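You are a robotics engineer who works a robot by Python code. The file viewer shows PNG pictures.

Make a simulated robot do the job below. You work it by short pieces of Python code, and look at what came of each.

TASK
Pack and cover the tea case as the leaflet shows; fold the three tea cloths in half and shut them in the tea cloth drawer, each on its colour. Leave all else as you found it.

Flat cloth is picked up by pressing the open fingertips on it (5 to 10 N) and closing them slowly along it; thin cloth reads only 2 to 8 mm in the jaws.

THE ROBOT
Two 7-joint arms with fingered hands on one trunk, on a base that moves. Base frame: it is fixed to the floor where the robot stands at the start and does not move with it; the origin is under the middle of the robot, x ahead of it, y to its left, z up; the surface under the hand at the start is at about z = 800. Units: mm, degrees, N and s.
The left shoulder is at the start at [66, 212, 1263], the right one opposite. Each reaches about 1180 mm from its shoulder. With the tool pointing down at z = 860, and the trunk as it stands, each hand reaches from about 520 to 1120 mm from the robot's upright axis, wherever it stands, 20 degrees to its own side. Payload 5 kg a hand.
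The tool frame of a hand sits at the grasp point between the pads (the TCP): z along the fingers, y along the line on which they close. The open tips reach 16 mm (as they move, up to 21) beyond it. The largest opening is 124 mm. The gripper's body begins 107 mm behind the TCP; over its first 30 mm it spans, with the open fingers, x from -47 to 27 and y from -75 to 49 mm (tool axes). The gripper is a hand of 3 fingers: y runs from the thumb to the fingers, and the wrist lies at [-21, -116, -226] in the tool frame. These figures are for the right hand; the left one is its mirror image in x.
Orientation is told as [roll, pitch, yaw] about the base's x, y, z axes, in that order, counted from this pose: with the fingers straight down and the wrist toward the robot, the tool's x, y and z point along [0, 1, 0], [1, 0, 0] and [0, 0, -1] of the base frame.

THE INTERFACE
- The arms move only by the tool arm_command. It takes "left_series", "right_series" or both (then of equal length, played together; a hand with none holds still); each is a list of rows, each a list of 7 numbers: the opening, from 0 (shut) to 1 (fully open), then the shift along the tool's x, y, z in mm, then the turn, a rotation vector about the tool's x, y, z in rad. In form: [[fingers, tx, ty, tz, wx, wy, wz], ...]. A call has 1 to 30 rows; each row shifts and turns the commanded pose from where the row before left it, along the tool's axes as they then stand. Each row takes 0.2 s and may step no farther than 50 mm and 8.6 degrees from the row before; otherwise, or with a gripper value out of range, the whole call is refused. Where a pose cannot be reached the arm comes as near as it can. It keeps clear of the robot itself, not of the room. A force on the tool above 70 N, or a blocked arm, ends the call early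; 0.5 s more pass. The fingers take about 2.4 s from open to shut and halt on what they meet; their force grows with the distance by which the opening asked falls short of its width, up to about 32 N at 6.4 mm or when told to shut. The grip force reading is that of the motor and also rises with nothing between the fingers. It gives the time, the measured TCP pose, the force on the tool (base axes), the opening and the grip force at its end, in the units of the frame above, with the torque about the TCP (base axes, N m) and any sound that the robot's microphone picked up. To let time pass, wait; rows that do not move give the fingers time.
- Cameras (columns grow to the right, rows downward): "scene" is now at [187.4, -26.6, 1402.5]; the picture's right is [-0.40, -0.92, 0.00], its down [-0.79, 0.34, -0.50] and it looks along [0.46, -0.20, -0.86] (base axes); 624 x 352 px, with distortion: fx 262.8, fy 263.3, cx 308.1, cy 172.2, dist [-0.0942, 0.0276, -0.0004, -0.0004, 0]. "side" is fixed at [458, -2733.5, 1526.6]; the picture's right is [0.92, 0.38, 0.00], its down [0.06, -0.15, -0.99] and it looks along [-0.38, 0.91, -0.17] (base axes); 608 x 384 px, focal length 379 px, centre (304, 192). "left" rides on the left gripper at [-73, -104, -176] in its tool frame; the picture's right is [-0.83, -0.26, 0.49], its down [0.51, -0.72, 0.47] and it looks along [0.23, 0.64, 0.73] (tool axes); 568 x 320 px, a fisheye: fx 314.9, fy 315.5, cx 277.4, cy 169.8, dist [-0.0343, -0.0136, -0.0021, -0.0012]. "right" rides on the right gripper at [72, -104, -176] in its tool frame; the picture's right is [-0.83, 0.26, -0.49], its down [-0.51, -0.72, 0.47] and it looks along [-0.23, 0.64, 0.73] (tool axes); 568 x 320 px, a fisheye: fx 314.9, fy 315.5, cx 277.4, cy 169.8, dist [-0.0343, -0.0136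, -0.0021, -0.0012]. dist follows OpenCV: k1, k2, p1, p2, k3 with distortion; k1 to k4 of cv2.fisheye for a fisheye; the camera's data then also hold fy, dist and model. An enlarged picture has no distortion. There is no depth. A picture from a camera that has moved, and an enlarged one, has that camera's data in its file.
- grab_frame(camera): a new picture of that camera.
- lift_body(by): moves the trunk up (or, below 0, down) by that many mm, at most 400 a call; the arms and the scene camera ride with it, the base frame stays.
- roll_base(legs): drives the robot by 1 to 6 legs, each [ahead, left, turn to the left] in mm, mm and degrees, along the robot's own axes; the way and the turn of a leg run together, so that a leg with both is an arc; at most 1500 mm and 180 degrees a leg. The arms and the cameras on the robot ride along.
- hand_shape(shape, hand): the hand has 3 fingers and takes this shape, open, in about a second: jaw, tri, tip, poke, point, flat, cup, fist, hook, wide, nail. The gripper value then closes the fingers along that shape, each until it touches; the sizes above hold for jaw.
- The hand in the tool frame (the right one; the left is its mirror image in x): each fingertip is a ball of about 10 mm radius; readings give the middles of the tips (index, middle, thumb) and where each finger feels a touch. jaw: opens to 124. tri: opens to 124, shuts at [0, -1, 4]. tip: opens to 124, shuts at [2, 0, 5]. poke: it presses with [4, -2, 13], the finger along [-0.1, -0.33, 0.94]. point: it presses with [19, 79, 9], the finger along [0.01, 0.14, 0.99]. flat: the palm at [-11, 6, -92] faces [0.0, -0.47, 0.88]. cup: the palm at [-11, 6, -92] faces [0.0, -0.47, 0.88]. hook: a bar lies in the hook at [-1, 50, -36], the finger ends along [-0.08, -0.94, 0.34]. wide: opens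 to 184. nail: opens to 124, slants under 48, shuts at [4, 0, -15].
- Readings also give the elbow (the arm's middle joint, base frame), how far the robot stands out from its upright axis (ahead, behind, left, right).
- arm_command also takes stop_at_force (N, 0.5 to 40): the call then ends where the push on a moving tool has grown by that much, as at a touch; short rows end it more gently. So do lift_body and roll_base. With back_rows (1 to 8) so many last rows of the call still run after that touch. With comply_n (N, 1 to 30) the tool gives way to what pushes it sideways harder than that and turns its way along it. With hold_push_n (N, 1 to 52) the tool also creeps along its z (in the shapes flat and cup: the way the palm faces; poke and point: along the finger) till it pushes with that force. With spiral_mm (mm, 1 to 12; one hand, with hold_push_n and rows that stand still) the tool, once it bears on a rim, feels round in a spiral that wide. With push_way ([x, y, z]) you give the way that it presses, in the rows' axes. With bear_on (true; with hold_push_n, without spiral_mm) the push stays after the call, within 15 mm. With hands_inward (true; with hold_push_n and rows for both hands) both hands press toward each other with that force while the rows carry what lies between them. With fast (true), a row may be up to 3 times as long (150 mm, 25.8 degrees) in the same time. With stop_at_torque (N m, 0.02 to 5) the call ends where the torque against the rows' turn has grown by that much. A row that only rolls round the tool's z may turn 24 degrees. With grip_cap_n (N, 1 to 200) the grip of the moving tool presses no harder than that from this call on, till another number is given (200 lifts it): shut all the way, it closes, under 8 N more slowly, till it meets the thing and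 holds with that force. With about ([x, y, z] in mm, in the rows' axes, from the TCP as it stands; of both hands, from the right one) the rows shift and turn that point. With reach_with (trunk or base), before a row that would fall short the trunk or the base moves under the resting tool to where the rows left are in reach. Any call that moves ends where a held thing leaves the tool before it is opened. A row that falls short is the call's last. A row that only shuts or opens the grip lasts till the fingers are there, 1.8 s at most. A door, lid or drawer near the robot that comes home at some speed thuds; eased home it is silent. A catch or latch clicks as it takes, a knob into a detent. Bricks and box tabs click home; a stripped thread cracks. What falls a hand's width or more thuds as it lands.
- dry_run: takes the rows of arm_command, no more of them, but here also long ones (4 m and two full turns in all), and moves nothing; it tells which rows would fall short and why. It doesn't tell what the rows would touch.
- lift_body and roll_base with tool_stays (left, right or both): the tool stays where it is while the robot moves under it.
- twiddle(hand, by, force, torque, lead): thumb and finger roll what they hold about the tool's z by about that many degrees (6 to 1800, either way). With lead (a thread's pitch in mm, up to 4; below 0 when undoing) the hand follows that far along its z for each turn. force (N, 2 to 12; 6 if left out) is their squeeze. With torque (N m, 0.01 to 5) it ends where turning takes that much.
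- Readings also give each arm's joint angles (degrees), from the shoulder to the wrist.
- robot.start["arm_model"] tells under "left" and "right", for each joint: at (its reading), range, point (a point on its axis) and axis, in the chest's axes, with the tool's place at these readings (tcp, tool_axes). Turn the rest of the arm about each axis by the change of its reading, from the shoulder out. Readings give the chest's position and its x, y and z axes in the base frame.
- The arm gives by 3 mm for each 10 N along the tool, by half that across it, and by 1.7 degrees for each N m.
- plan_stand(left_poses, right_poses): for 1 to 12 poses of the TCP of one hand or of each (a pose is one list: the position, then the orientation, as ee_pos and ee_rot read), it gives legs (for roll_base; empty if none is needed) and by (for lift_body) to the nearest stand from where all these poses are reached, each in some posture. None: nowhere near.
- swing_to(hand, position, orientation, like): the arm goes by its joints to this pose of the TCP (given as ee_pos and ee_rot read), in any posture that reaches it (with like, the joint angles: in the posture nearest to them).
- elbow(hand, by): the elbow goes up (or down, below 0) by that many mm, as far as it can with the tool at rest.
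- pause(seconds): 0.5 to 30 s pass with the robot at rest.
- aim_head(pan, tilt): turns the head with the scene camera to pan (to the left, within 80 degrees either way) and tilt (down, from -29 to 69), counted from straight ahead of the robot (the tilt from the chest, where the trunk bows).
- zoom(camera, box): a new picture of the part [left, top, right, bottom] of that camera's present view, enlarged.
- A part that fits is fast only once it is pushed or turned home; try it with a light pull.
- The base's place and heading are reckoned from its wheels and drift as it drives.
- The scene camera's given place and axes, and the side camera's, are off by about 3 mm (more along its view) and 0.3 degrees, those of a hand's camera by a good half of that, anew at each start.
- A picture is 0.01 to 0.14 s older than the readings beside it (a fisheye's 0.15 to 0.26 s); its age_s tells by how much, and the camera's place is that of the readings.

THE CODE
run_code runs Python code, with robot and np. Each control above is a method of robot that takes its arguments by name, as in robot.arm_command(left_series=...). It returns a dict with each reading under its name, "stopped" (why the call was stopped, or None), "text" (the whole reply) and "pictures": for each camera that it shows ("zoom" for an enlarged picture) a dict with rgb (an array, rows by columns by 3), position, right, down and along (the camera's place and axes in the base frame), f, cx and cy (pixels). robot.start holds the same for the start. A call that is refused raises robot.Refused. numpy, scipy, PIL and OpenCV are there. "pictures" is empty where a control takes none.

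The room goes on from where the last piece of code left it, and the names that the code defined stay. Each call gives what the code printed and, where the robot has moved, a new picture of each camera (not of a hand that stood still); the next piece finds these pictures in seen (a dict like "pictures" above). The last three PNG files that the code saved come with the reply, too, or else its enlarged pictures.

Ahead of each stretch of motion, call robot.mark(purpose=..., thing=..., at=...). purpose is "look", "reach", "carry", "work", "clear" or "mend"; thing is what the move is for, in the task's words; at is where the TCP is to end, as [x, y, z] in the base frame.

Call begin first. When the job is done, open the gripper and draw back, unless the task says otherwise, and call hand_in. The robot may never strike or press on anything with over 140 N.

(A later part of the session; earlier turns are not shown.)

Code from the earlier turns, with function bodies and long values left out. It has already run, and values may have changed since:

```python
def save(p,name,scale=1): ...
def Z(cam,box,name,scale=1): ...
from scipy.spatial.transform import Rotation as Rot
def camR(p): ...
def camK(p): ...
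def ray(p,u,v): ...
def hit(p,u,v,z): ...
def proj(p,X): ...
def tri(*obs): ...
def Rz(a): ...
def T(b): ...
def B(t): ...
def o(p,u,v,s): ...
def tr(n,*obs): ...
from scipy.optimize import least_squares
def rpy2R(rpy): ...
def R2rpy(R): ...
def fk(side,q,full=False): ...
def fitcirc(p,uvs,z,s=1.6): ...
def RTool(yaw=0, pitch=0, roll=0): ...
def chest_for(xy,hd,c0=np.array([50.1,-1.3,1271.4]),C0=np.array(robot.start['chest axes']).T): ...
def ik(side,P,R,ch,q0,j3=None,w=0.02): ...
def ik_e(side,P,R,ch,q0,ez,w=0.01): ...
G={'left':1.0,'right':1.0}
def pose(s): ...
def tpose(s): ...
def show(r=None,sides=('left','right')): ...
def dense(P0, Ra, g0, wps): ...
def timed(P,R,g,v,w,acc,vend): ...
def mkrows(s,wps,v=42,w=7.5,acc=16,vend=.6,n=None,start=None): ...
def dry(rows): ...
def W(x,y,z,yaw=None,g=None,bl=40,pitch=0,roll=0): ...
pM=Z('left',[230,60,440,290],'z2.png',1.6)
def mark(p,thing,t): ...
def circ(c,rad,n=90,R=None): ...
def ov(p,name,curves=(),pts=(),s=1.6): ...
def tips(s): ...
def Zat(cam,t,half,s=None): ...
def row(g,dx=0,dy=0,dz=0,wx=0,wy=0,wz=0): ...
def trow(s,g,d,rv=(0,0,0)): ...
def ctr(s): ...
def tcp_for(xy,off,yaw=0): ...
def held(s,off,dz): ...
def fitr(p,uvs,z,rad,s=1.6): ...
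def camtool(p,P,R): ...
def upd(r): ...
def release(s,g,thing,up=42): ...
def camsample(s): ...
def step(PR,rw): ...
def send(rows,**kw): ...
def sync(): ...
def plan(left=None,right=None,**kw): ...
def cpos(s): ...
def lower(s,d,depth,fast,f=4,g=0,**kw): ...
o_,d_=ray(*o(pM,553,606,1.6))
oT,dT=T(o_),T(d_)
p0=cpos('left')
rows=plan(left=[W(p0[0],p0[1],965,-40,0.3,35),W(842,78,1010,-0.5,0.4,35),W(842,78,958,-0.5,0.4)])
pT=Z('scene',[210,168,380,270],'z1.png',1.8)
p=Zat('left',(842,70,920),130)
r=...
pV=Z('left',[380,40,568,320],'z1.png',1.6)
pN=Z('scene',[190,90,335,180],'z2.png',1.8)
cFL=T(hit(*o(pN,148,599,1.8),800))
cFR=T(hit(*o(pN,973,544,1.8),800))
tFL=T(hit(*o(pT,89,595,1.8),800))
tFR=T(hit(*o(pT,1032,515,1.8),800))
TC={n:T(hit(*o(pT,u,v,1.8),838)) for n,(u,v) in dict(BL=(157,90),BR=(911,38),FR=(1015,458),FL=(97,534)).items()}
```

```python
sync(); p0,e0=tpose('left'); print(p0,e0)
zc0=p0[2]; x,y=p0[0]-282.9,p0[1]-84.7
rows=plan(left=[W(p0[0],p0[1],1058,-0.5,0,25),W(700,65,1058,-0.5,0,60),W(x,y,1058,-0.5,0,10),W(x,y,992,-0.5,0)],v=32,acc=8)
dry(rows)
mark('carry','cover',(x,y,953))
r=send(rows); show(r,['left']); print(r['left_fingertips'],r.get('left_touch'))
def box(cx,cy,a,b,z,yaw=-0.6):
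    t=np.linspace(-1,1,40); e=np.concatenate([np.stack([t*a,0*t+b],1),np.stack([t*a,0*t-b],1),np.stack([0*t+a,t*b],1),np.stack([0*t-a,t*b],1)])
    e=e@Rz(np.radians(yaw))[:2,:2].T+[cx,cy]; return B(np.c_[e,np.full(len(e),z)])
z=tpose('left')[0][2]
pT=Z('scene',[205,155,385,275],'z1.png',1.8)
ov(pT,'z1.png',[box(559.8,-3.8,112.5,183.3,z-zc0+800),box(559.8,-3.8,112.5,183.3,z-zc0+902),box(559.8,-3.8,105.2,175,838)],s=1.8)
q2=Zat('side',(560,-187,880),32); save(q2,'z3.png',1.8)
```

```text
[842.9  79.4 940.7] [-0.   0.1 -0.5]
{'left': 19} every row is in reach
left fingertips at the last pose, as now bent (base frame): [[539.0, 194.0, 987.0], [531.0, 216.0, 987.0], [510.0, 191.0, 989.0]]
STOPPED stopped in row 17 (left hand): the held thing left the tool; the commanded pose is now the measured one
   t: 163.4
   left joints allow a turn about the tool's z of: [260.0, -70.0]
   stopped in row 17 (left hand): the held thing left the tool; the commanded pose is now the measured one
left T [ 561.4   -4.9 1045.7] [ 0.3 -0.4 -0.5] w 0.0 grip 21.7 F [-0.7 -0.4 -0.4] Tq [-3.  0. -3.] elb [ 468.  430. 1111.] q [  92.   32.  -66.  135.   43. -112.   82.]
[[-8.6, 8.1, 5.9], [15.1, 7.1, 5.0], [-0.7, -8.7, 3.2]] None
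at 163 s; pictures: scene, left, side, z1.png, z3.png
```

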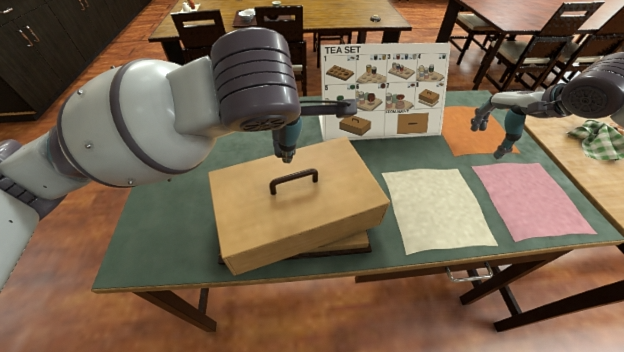

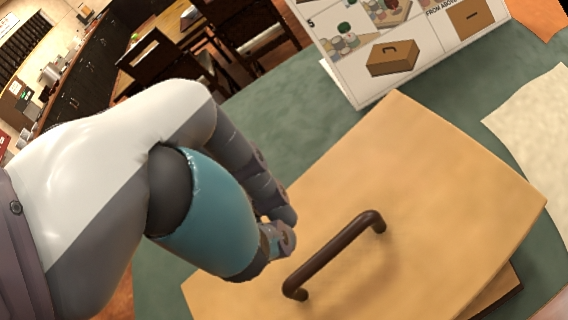

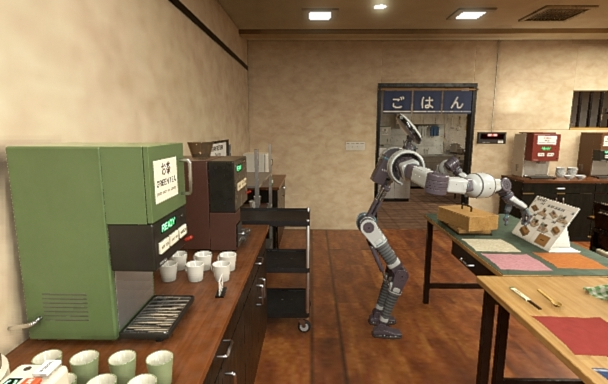

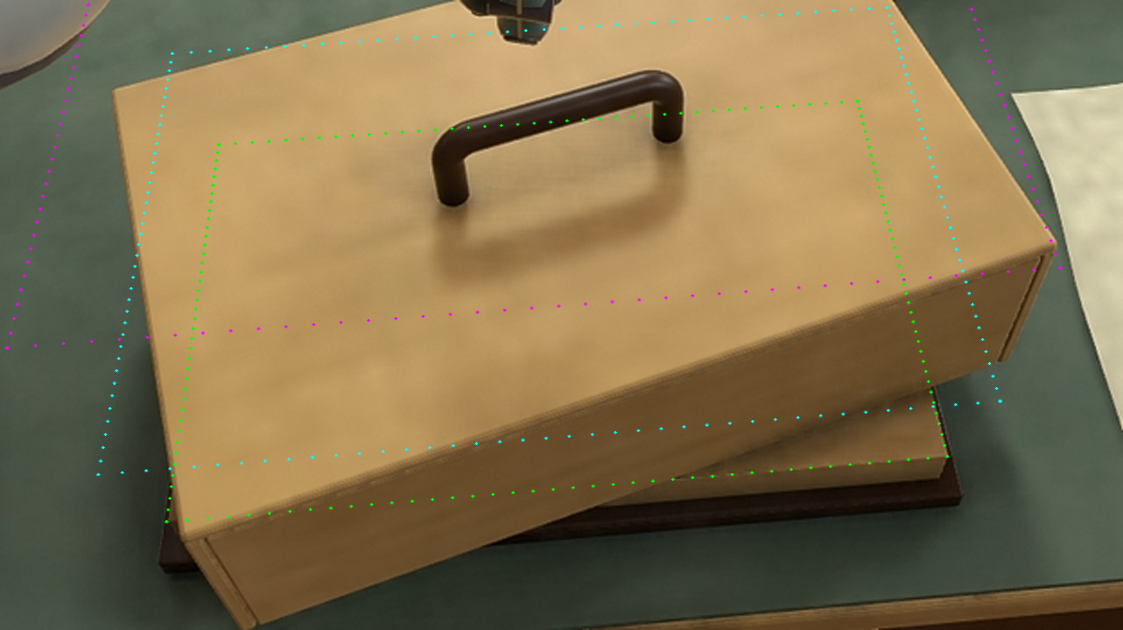

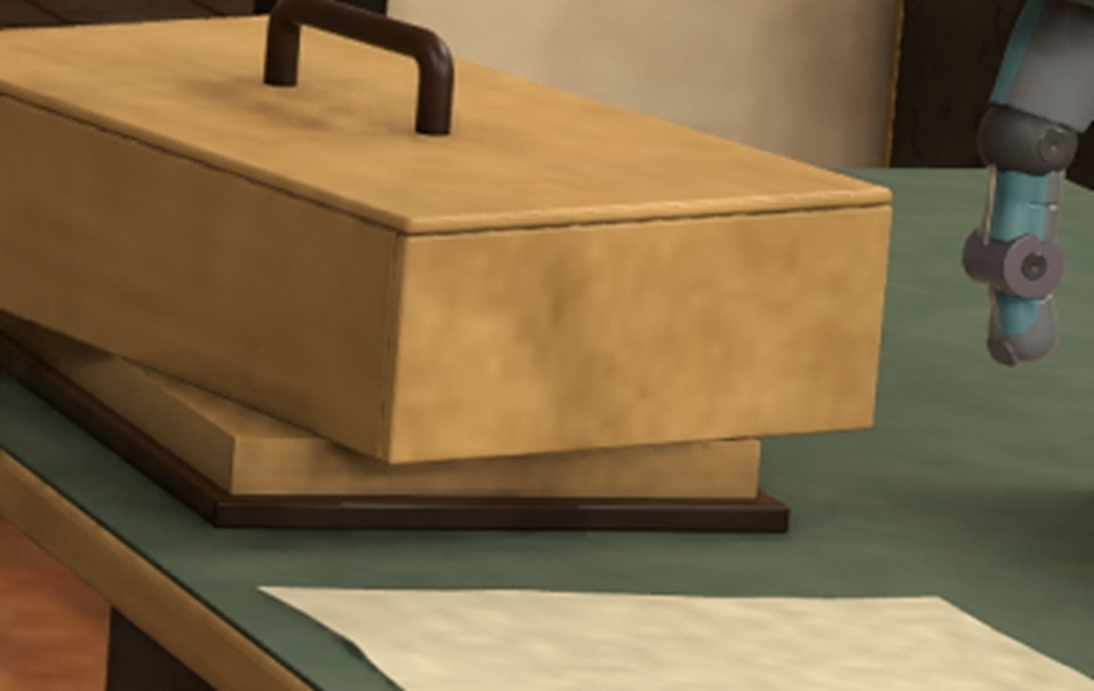

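```python
print(r['text'])
for zz in (938,940,942):
    A_=[T(hit(*o(pT,u,v,1.8),zz)) for u,v in [(184,537),(1057,242),(113,90),(453,194),(668,131)]]
    print(zz,A_,np.linalg.norm(A_[0]-A_[1]),np.linalg.norm(A_[0]-A_[2]),np.degrees(np.arctan2(-(A_[0]-A_[1])[0],(A_[0]-A_[1])[1])),(A_[1]+A_[2])/2)
print('bottom',[T(hit(*o(pT,u,v,1.8),838)) for u,v in [(247,628),(1009,359)]])
print('tray',[T(hit(*o(pT,u,v,1.8),800)) for u,v in [(164,573),(959,504)]],tFL,tFR)
pV=Z('left',[260,70,568,320],'z1.png',1.6)
```

```text
t: 163.4
left_ee_pos: [525.3, 198.0, 1045.7]
left_ee_rot: [0.3, -0.4, 20.7]
left_contact_force: [-0.5, -0.6, -0.4]
left_ft_torque: [-0.03, -0.01, -0.03]
left_width: 0.0
left_grip_force: 21.7
left_shape: jaw
left_fingertips: [[-8.6, 8.1, 5.9], [15.1, 7.1, 5.0], [-0.7, -8.7, 3.2]]
left_joint angles: [92.1, 31.7, -66.1, 134.6, 43.2, -111.5, 82.3]
left_elbow: [281.2, 570.0, 1111.4]
right_ee_pos: [782.9, -255.3, 970.6]
right_ee_rot: [0.1, 0.0, 21.2]
right_contact_force: [-0.7, -0.1, -0.1]
right_ft_torque: [-0.01, 0.01, 0.04]
right_width: 80.6
right_grip_force: 0.1
right_shape: jaw
right_fingertips: [[8.7, 49.6, 4.2], [-16.3, 50.7, 4.8], [0.0, -52.3, 2.8]]
right_joint angles: [43.8, 86.0, -24.5, 113.0, 66.5, -53.0, 30.5]
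right_elbow: [345.9, -606.6, 1229.1]
left joints allow a turn about the tool's z of: [260.0, -70.0]
trunk travel left (down, up): [-456.0, 107.0]
robot x, y, heading: [-0.0, 1.0, 20.5]
stands out: [732.0, 260.0, 522.0, 768.0]
chest position: [45.4, 16.7, 1272.4]
chest axes: [[0.848, 0.3189, -0.4232], [-0.3518, 0.9361, 0.0004], [0.3963, 0.1485, 0.906]]
head pan, tilt: [-5.0, 50.1]
stopped in row 17 (left hand): the held thing left the tool; the commanded pose is now the measured one
938 [array([405.8, 133.7, 938. ]), array([ 498.9, -218.4,  938. ]), array([623.2, 190.6, 938. ]), array([548.7,  35. , 938. ]), array([574.1, -61.9, 938. ])] 364.19429423942177 224.68282106594384 14.808621798357748 [561.  -13.9 938. ]
940 [array([404.9, 133.1, 940. ]), array([ 497.6, -217.5,  940. ]), array([621.4, 189.7, 940. ]), array([547.3,  34.8, 940. ]), array([572.6, -61.6, 940. ])] 362.66791412944934 223.7411495610572 14.808621798357745 [559.5 -13.9 940. ]
942 [array([404.1, 132.5, 942. ]), array([ 496.4, -216.6,  942. ]), array([619.6, 188.9, 942. ]), array([545.8,  34.6, 942. ]), array([571. , -61.4, 942. ])] 361.141534019477 222.79947805617076 14.80862179835776 [558.  -13.9 942. ]
bottom [array([406.4, 132.9, 838. ]), array([ 498.2, -219.4,  838. ])]
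tray [array([448.5, 182.2, 800. ]), array([ 445. , -188.5,  800. ])] [448.8 183.8 800. ] [ 444.7 -188.9  800. ]
at 163 s; pictures: z1.png
```

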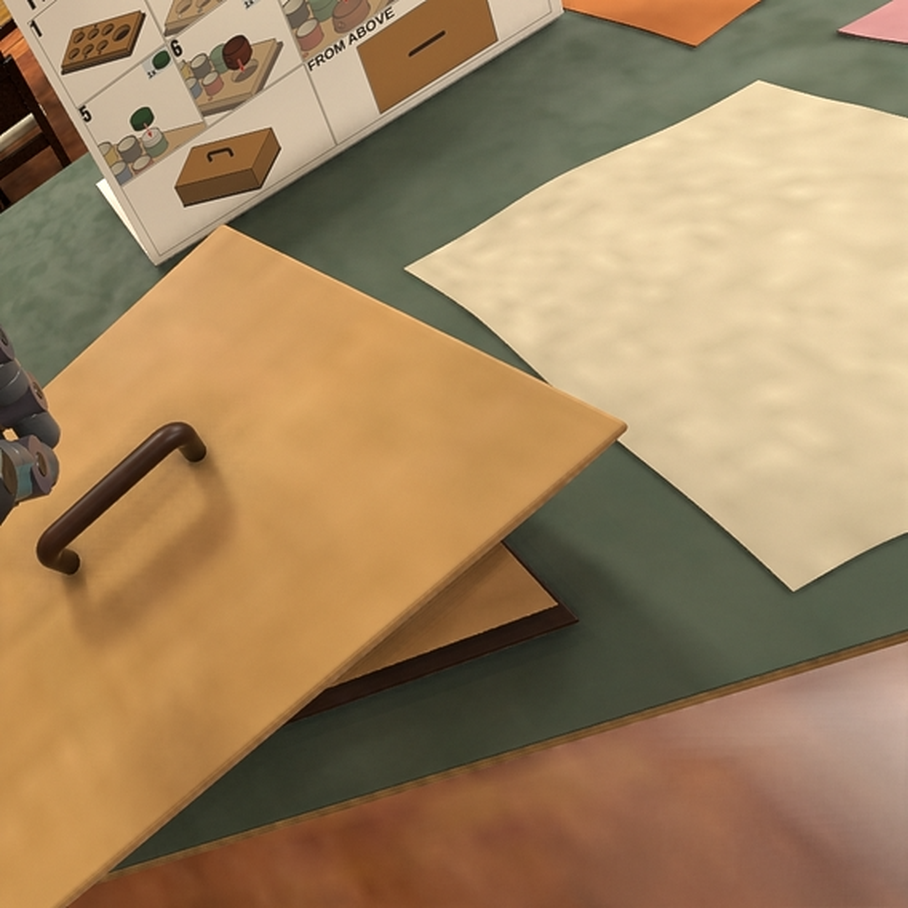

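```python
print([T(hit(*o(pV,u,v,1.6),937.5)) for u,v in [(223,224),(628,426),(197,450),(69,563)]])
sync(); G['left']=0.0
x,y=tcp_for((561.3,-13.9),(1.8,0.5),14.8)
rows=plan(left=[W(x,y,1022,12,0.36,12),W(x,y,967,14.8,0.36)])
dry(rows)
mark('mend','cover handle',(x,y,967))
r=send(rows,stop_at_force=8); show(r,['left'])
p=Zat('left',(561,-20,960),110); ov(p,'z2.png',[[B((561.3-t*np.sin(np.radians(14.8)),-13.9+t*np.cos(np.radians(14.8)),974)) for t in range(-40,41,3)]],tips('left'))
q2=Zat('side',(560,-14,975),20); save(q2,'z3.png',1.6)
```

```text
[array([ 718.1, -165.8,  937.5]), array([ 498.4, -223. ,  937.5]), array([574.6, -66.7, 937.5]), array([548.9,  32.6, 937.5])]
{'left': 9} every row is in reach
left fingertips at the last pose, as now bent (base frame): [[541.0, 186.0, 962.0], [526.0, 204.0, 962.0], [522.0, 183.0, 964.0]]
   t: 167.4
   left joints allow a turn about the tool's z of: [280.0, -60.0]
left T [563.1 -16.4 967.3] [-0.1  0.  14.7] w 42.1 grip 0.1 F [ 0.6 -1.3  0.7] Tq [ 3. -2.  4.] elb [ 492.  417. 1178.] q [ 104.   30.  -89.  131.   45. -107.  109.]
at 167 s; pictures: scene, left, side, z2.png, z3.png
```

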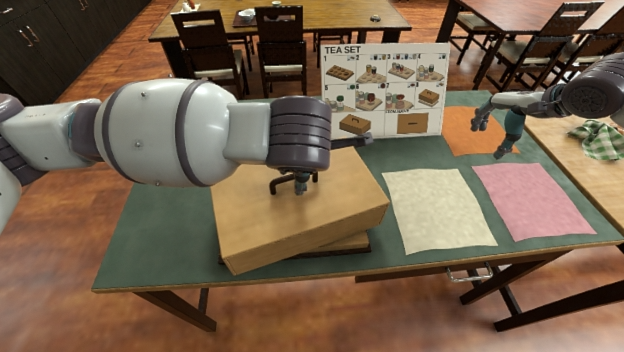

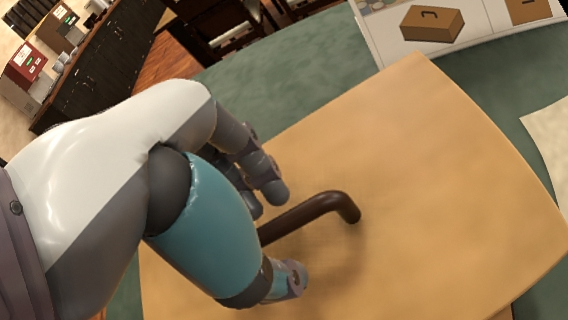

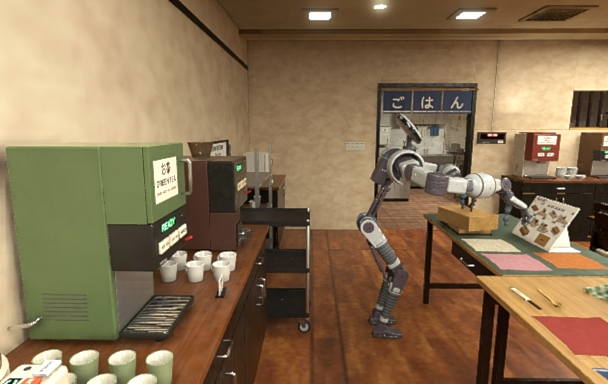

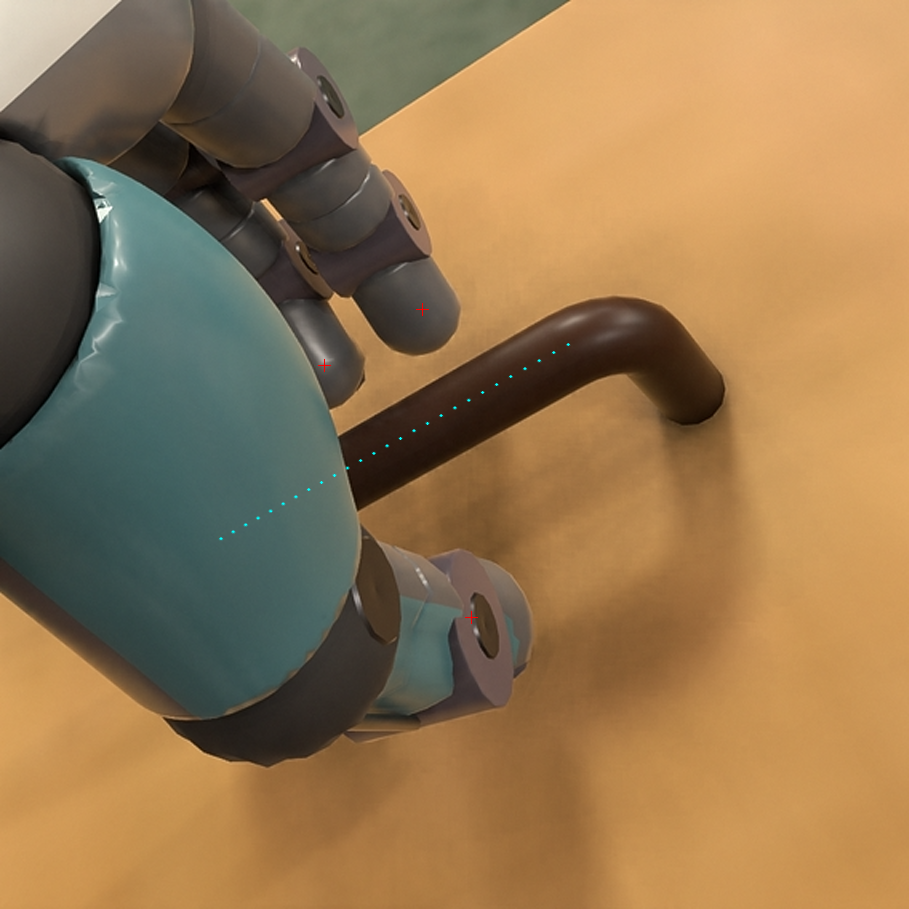

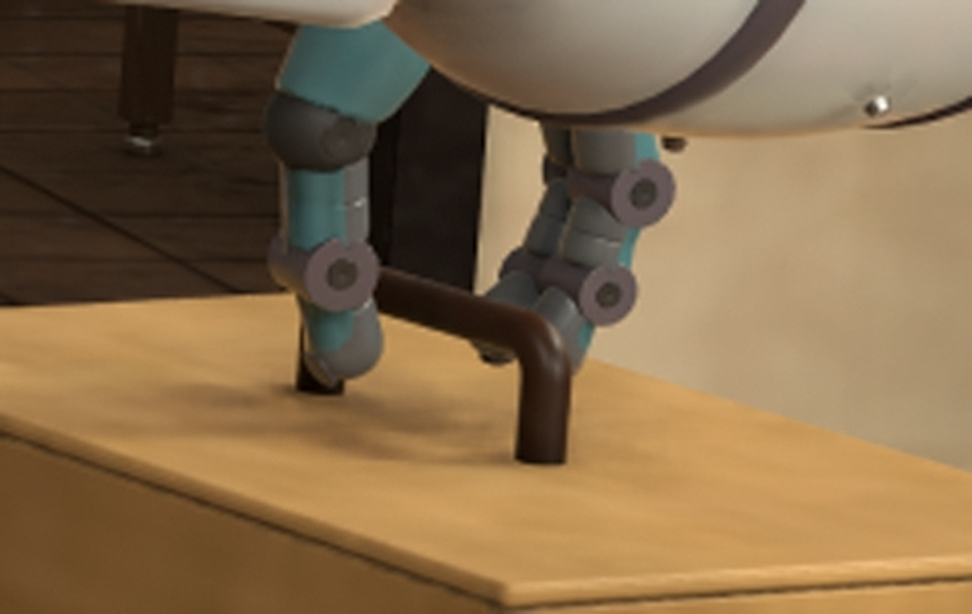

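```python
r=send({'left':[trow('left',0.3,(-2,0,-3)),row(0),row(0)]},grip_cap_n=200); show(r,['left']); print(r['left_fingertips'],r.get('left_touch'))
r=send({'left':[trow('left',0,(0,0,4)),trow('left',0,(0,0,6)),trow('left',0,(0,0,6)),trow('left',0,(0,0,3))]}); show(r,['left']); print(r['left_fingertips'],r.get('left_touch'))
q2=Zat('side',(560,-14,975),20); save(q2,'z3.png',1.6)
q=Zat('side',(560,-187,880),36); save(q,'z2.png',1.8)
```

```text
t: 170.5
   left joints allow a turn about the tool's z of: [280.0, -60.0]
left T [561.6 -15.4 963.6] [-0.1  0.  14.7] w 0.0 grip 31.8 F [ 0.2  0.6 -0.6] Tq [-5. -0.  1.] elb [ 494.  412. 1191.] q [ 105.   30.  -91.  131.   45. -106.  111.]
[[-5.6, 7.8, 3.4], [15.0, 4.2, 2.0], [0.6, -3.5, 1.2]] [[-5.9, 11.8, -14.0], None, [0.6, 0.0, -4.2]]
   t: 172.5
   left joints allow a turn about the tool's z of: [280.0, -60.0]
left T [560.3 -16.6 983.1] [-0.1  0.  14.7] w 0.0 grip 32.2 F [-0.6  0.7 -5.9] Tq [-4. -0.  3.] elb [ 502.  414. 1241.] q [ 112.   30.  -96.  131.   50. -103.  114.]
[[-5.6, 7.8, 3.4], [15.0, 4.2, 2.0], [1.9, -4.0, 1.0]] [[-6.0, 9.5, -13.3], None, [0.3, 0.2, -4.1]]
at 172 s; pictures: scene, left, side, z3.png, z2.png
```

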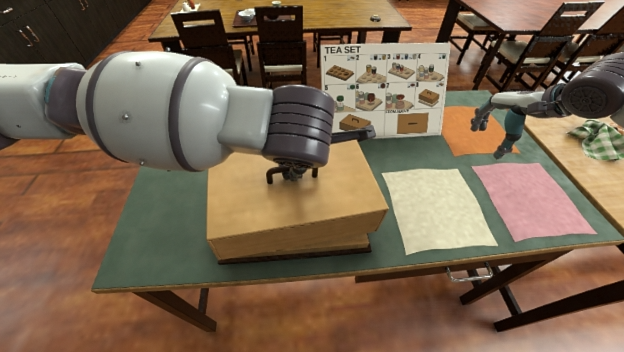

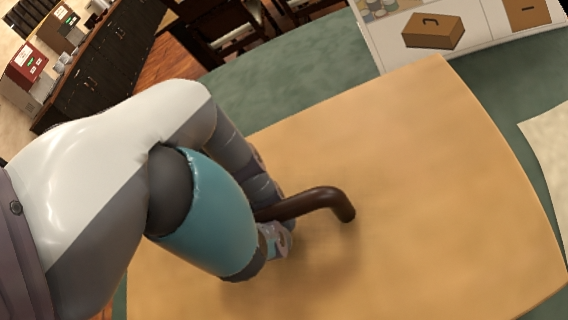

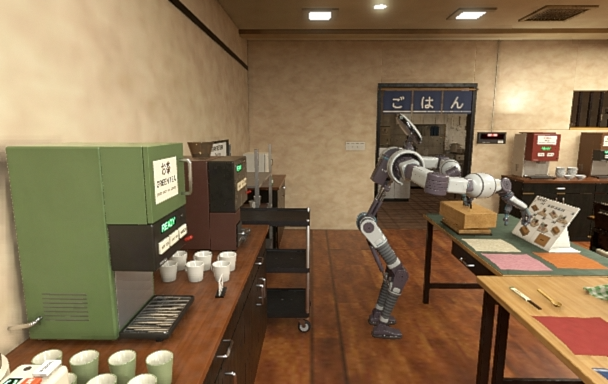

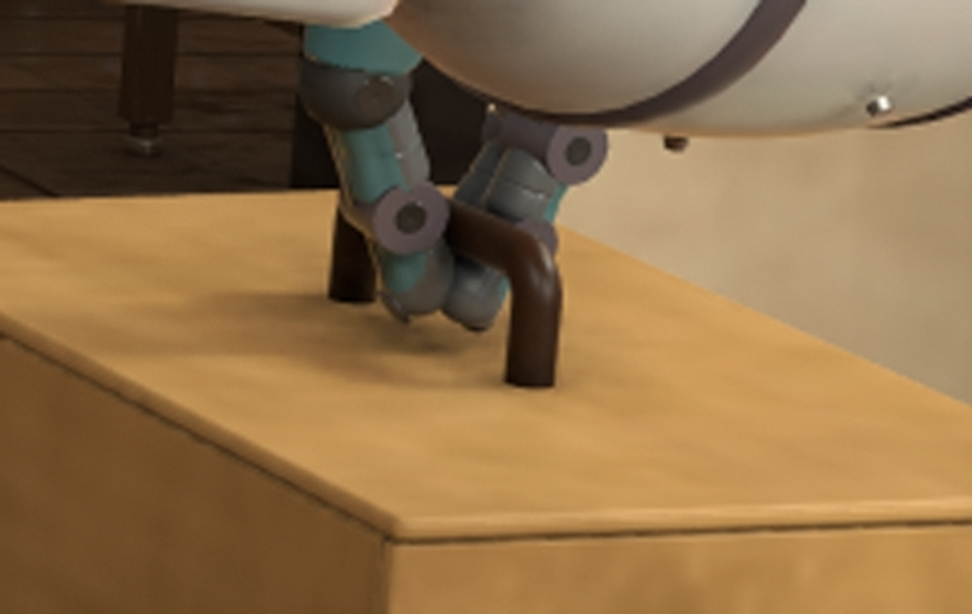

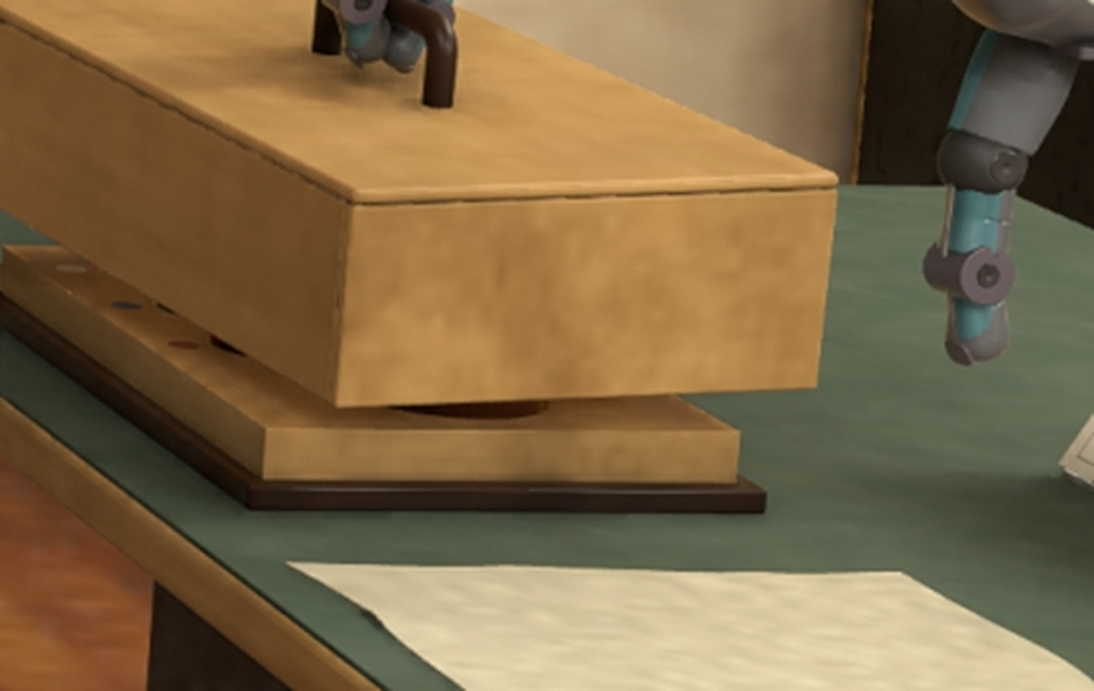

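```python
pT=Z('scene',[195,130,400,275],'z1.png',1.8)
pV=Z('left',[300,40,568,320],'z2.png',1.6)
```

```text
at 172 s; pictures: z1.png, z2.png
```

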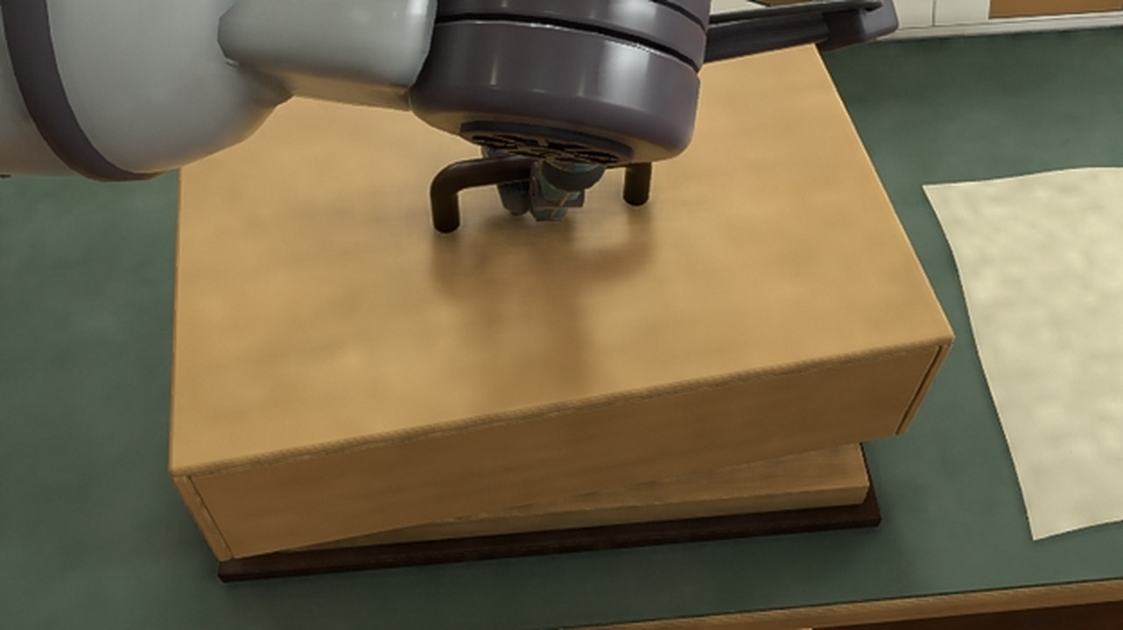

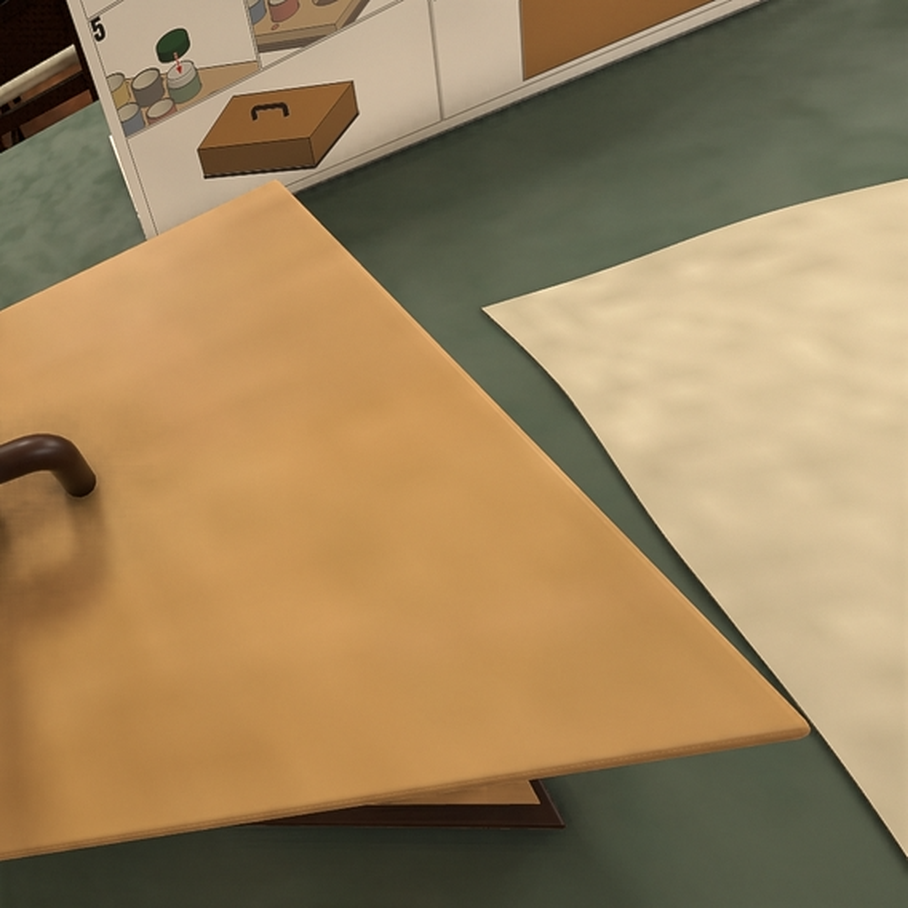

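```python
CP=dict(tFL=(-112.3,182.5,100),tFR=(-112.3,-182.5,100),tBR=(112.3,-182.5,100),tBL=(112.3,182.5,100),bFL=(-112.3,182.5,0),bFR=(-112.3,-182.5,0),hL=(0,50,100),hR=(0,-50,100))
def fitbox(obs):
    def f(x):
        Rb=Rot.from_euler('xyz',x[3:6],degrees=True).as_matrix(); e=[]
        for n,p,u,v,s,bias in obs:
            X=Rb@np.array(CP[n])+x[:3]+bias; o_,d_=ray(*o(p,u,v,s)); o_,d_=T(o_),T(d_); w=X-o_; e+=list(w-d_*(w@d_))
        return np.array(e)
    s=least_squares(f,[560,0,860,0,0,0]); print('cover bottom centre, r,p,y',s.x.round(2).tolist(),'res',np.linalg.norm(s.fun.reshape(-1,3),axis=1)); return s.x
z0=np.zeros(3); bl=np.array([1,-3,0.])
xb=fitbox([('tFL',pT,168,469,1.8,z0),('tFR',pT,955,337,1.8,z0),('bFL',pT,222,562,1.8,z0),('bFR',pT,903,433,1.8,z0),('hL',pT,446,223,1.8,z0),('hR',pT,636,196,1.8,z0),('tBR',pV,276,179,1.6,bl),('tFR',pV,812,729,1.6,bl),('hR',pV,80,482,1.6,bl)])
print(tpose('left'))
```

```text
cover bottom centre, r,p,y [563.24, -5.3, 863.27, 2.48, -0.11, 6.54] res [0.8 0.4 1.2 1.6 0.7 1.  0.7 1.2 2. ]
(array([560.3, -16.6, 983.1]), array([-0.1,  0. , 14.7]))
at 172 s; pictures: none, as the robot has not moved
```

```python
sync(); p0,e0=tpose('left')
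rows=plan(left=[W(p0[0]-3,p0[1]+5,1015,7.6,0,10,roll=-1.5),W(p0[0]-3.2,p0[1]+7,1058,7.6,0,roll=-2.2)],v=10,w=1.3,acc=4)
dry(rows)
mark('mend','cover (lift to check the contents)',(p0[0]-3,p0[1]+7,1058))
r=send(rows); show(r,['left']); print(r['left_fingertips'],r.get('left_touch'))
q=Zat('side',(560,-60,880),34); save(q,'z2.png',1.8)
pT=Z('scene',[185,110,410,275],'z1.png',1.8)
pV=Z('left',[300,40,568,320],'z3.png',1.6)
```

```text
{'left': 13} every row is in reach
left fingertips at the last pose, as now bent (base frame): [[532.0, 192.0, 1054.0], [519.0, 209.0, 1055.0], [518.0, 193.0, 1056.0]]
   t: 175.5
   left joints allow a turn about the tool's z of: [270.0, -110.0]
left T [ 556.    -8.2 1058. ] [-2.3  0.   7.7] w 0.0 grip 32.0 F [ 0.1  0.3 -5.3] Tq [-0.  5. -4.] elb [ 485.  448. 1284.] q [118.  34. -90. 135.  57. -99. 107.]
[[-3.4, 7.1, 3.5], [15.0, 5.9, 3.3], [5.2, -3.1, 0.0]] [[-3.0, 10.5, -15.0], None, None]
at 176 s; pictures: scene, left, side, z2.png, z1.png, z3.png
```

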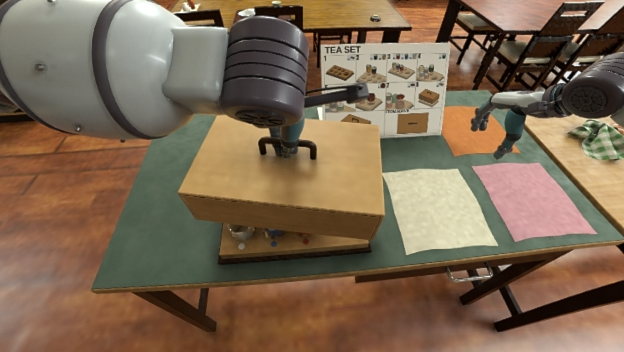

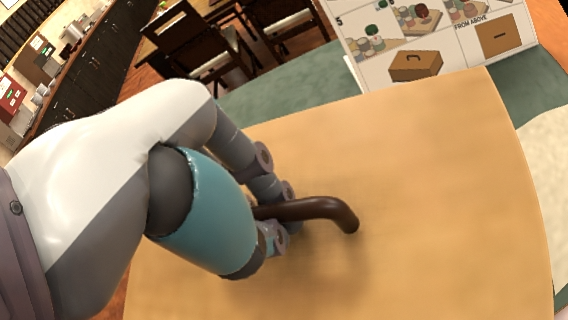

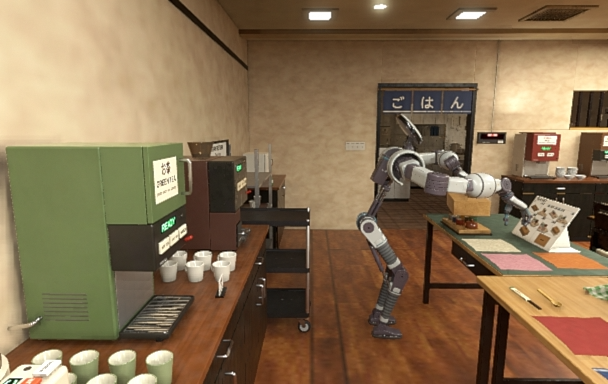

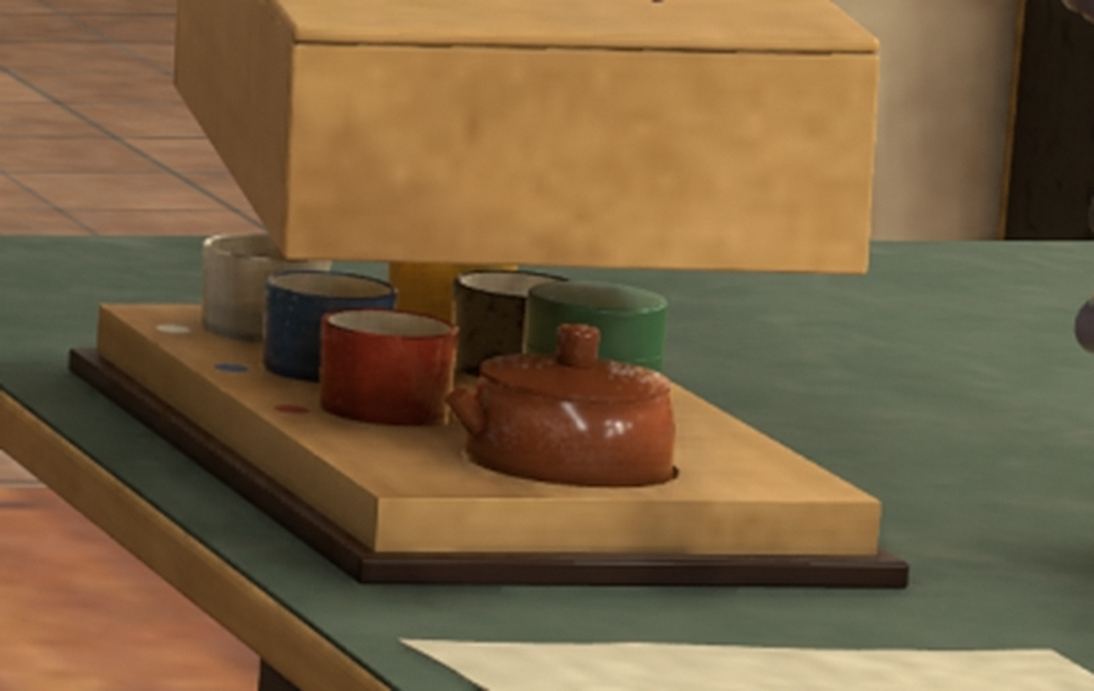

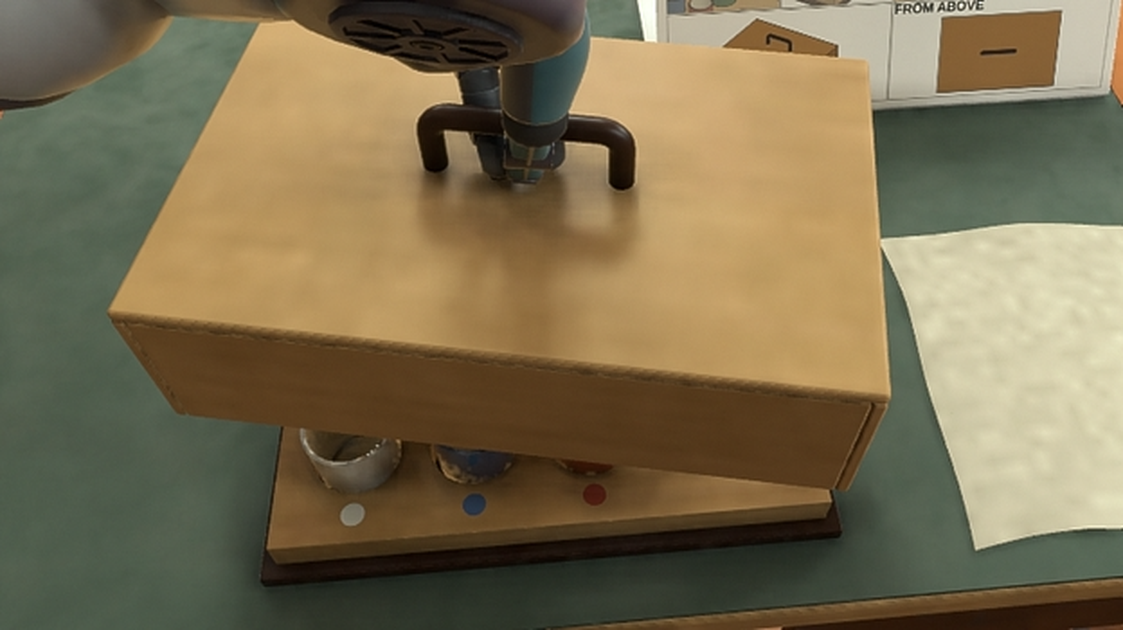

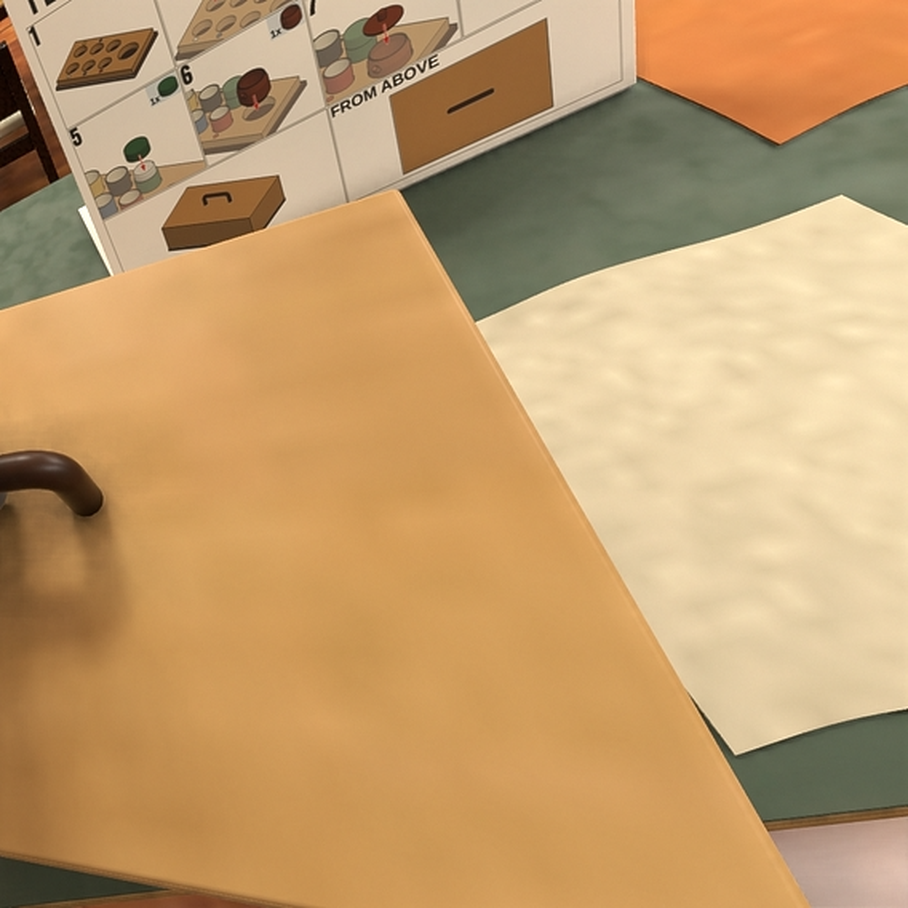

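```python
xb=fitbox([('tFL',pT,107,313,1.8,z0),('tFR',pT,891,396,1.8,z0),('bFL',pT,177,413,1.8,z0),('bFR',pT,847,490,1.8,z0),('tBR',pT,869,60,1.8,z0),('hL',pT,436,162,1.8,z0),('hR',pT,622,180,1.8,z0),('tBR',pV,398,189,1.6,bl),('hR',pV,87,501,1.6,bl)])
pT2=Z('scene',[185,110,410,275],'z1.png',1.8)
print(np.abs(pT2['rgb'].astype(float)-pT['rgb']).mean())
```

```text
cover bottom centre, r,p,y [563.12, -5.15, 943.31, -0.11, -1.6, -13.13] res [1.2 1.5 0.9 1.9 2.2 0.5 0.8 3.5 1.5]
0.8261248473748474
at 176 s; pictures: z1.png
```

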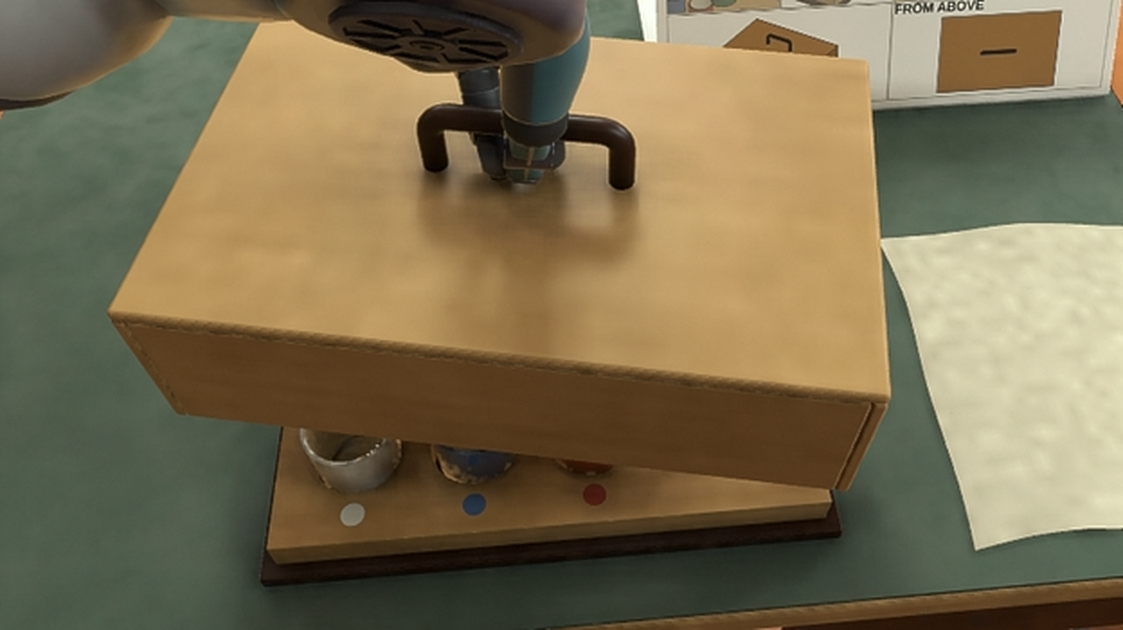

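```python
sync(); p0,e0=tpose('left')
rows=plan(left=[W(555.3,-8.8,1020,20.2,0,roll=-2.2)],v=8,w=1.8,acc=2.5)
dry(rows)
mark('carry','cover',(555,-8.8,926))
r=send(rows); show(r,['left']); print(r['left_fingertips'],r.get('left_touch'))
q=Zat('side',(560,-60,880),34); save(q,'z2.png',1.8)
pT=Z('scene',[185,110,410,275],'z1.png',1.8)
pV=Z('left',[300,40,568,320],'z3.png',1.6)
```

```text
{'left': 11} every row is in reach
left fingertips at the last pose, as now bent (base frame): [[530.0, 194.0, 1016.0], [516.0, 208.0, 1016.0], [517.0, 195.0, 1019.0]]
   t: 178.2
   left joints allow a turn about the tool's z of: [280.0, -50.0]
left T [ 556.3   -9.8 1019.2] [-2.2  0.2 20.2] w 0.0 grip 32.1 F [-0.8  0.5 -5. ] Tq [-2.  2.  3.] elb [ 503.  412. 1304.] q [ 122.   30.  -99.  133.   59. -101.  123.]
[[-8.2, 7.0, 3.4], [16.5, 5.5, 4.2], [3.7, -2.5, 0.0]] [[-7.6, 9.7, -16.8], [19.1, 18.6, -14.9], None]
at 178 s; pictures: scene, left, side, z2.png, z1.png, z3.png
```

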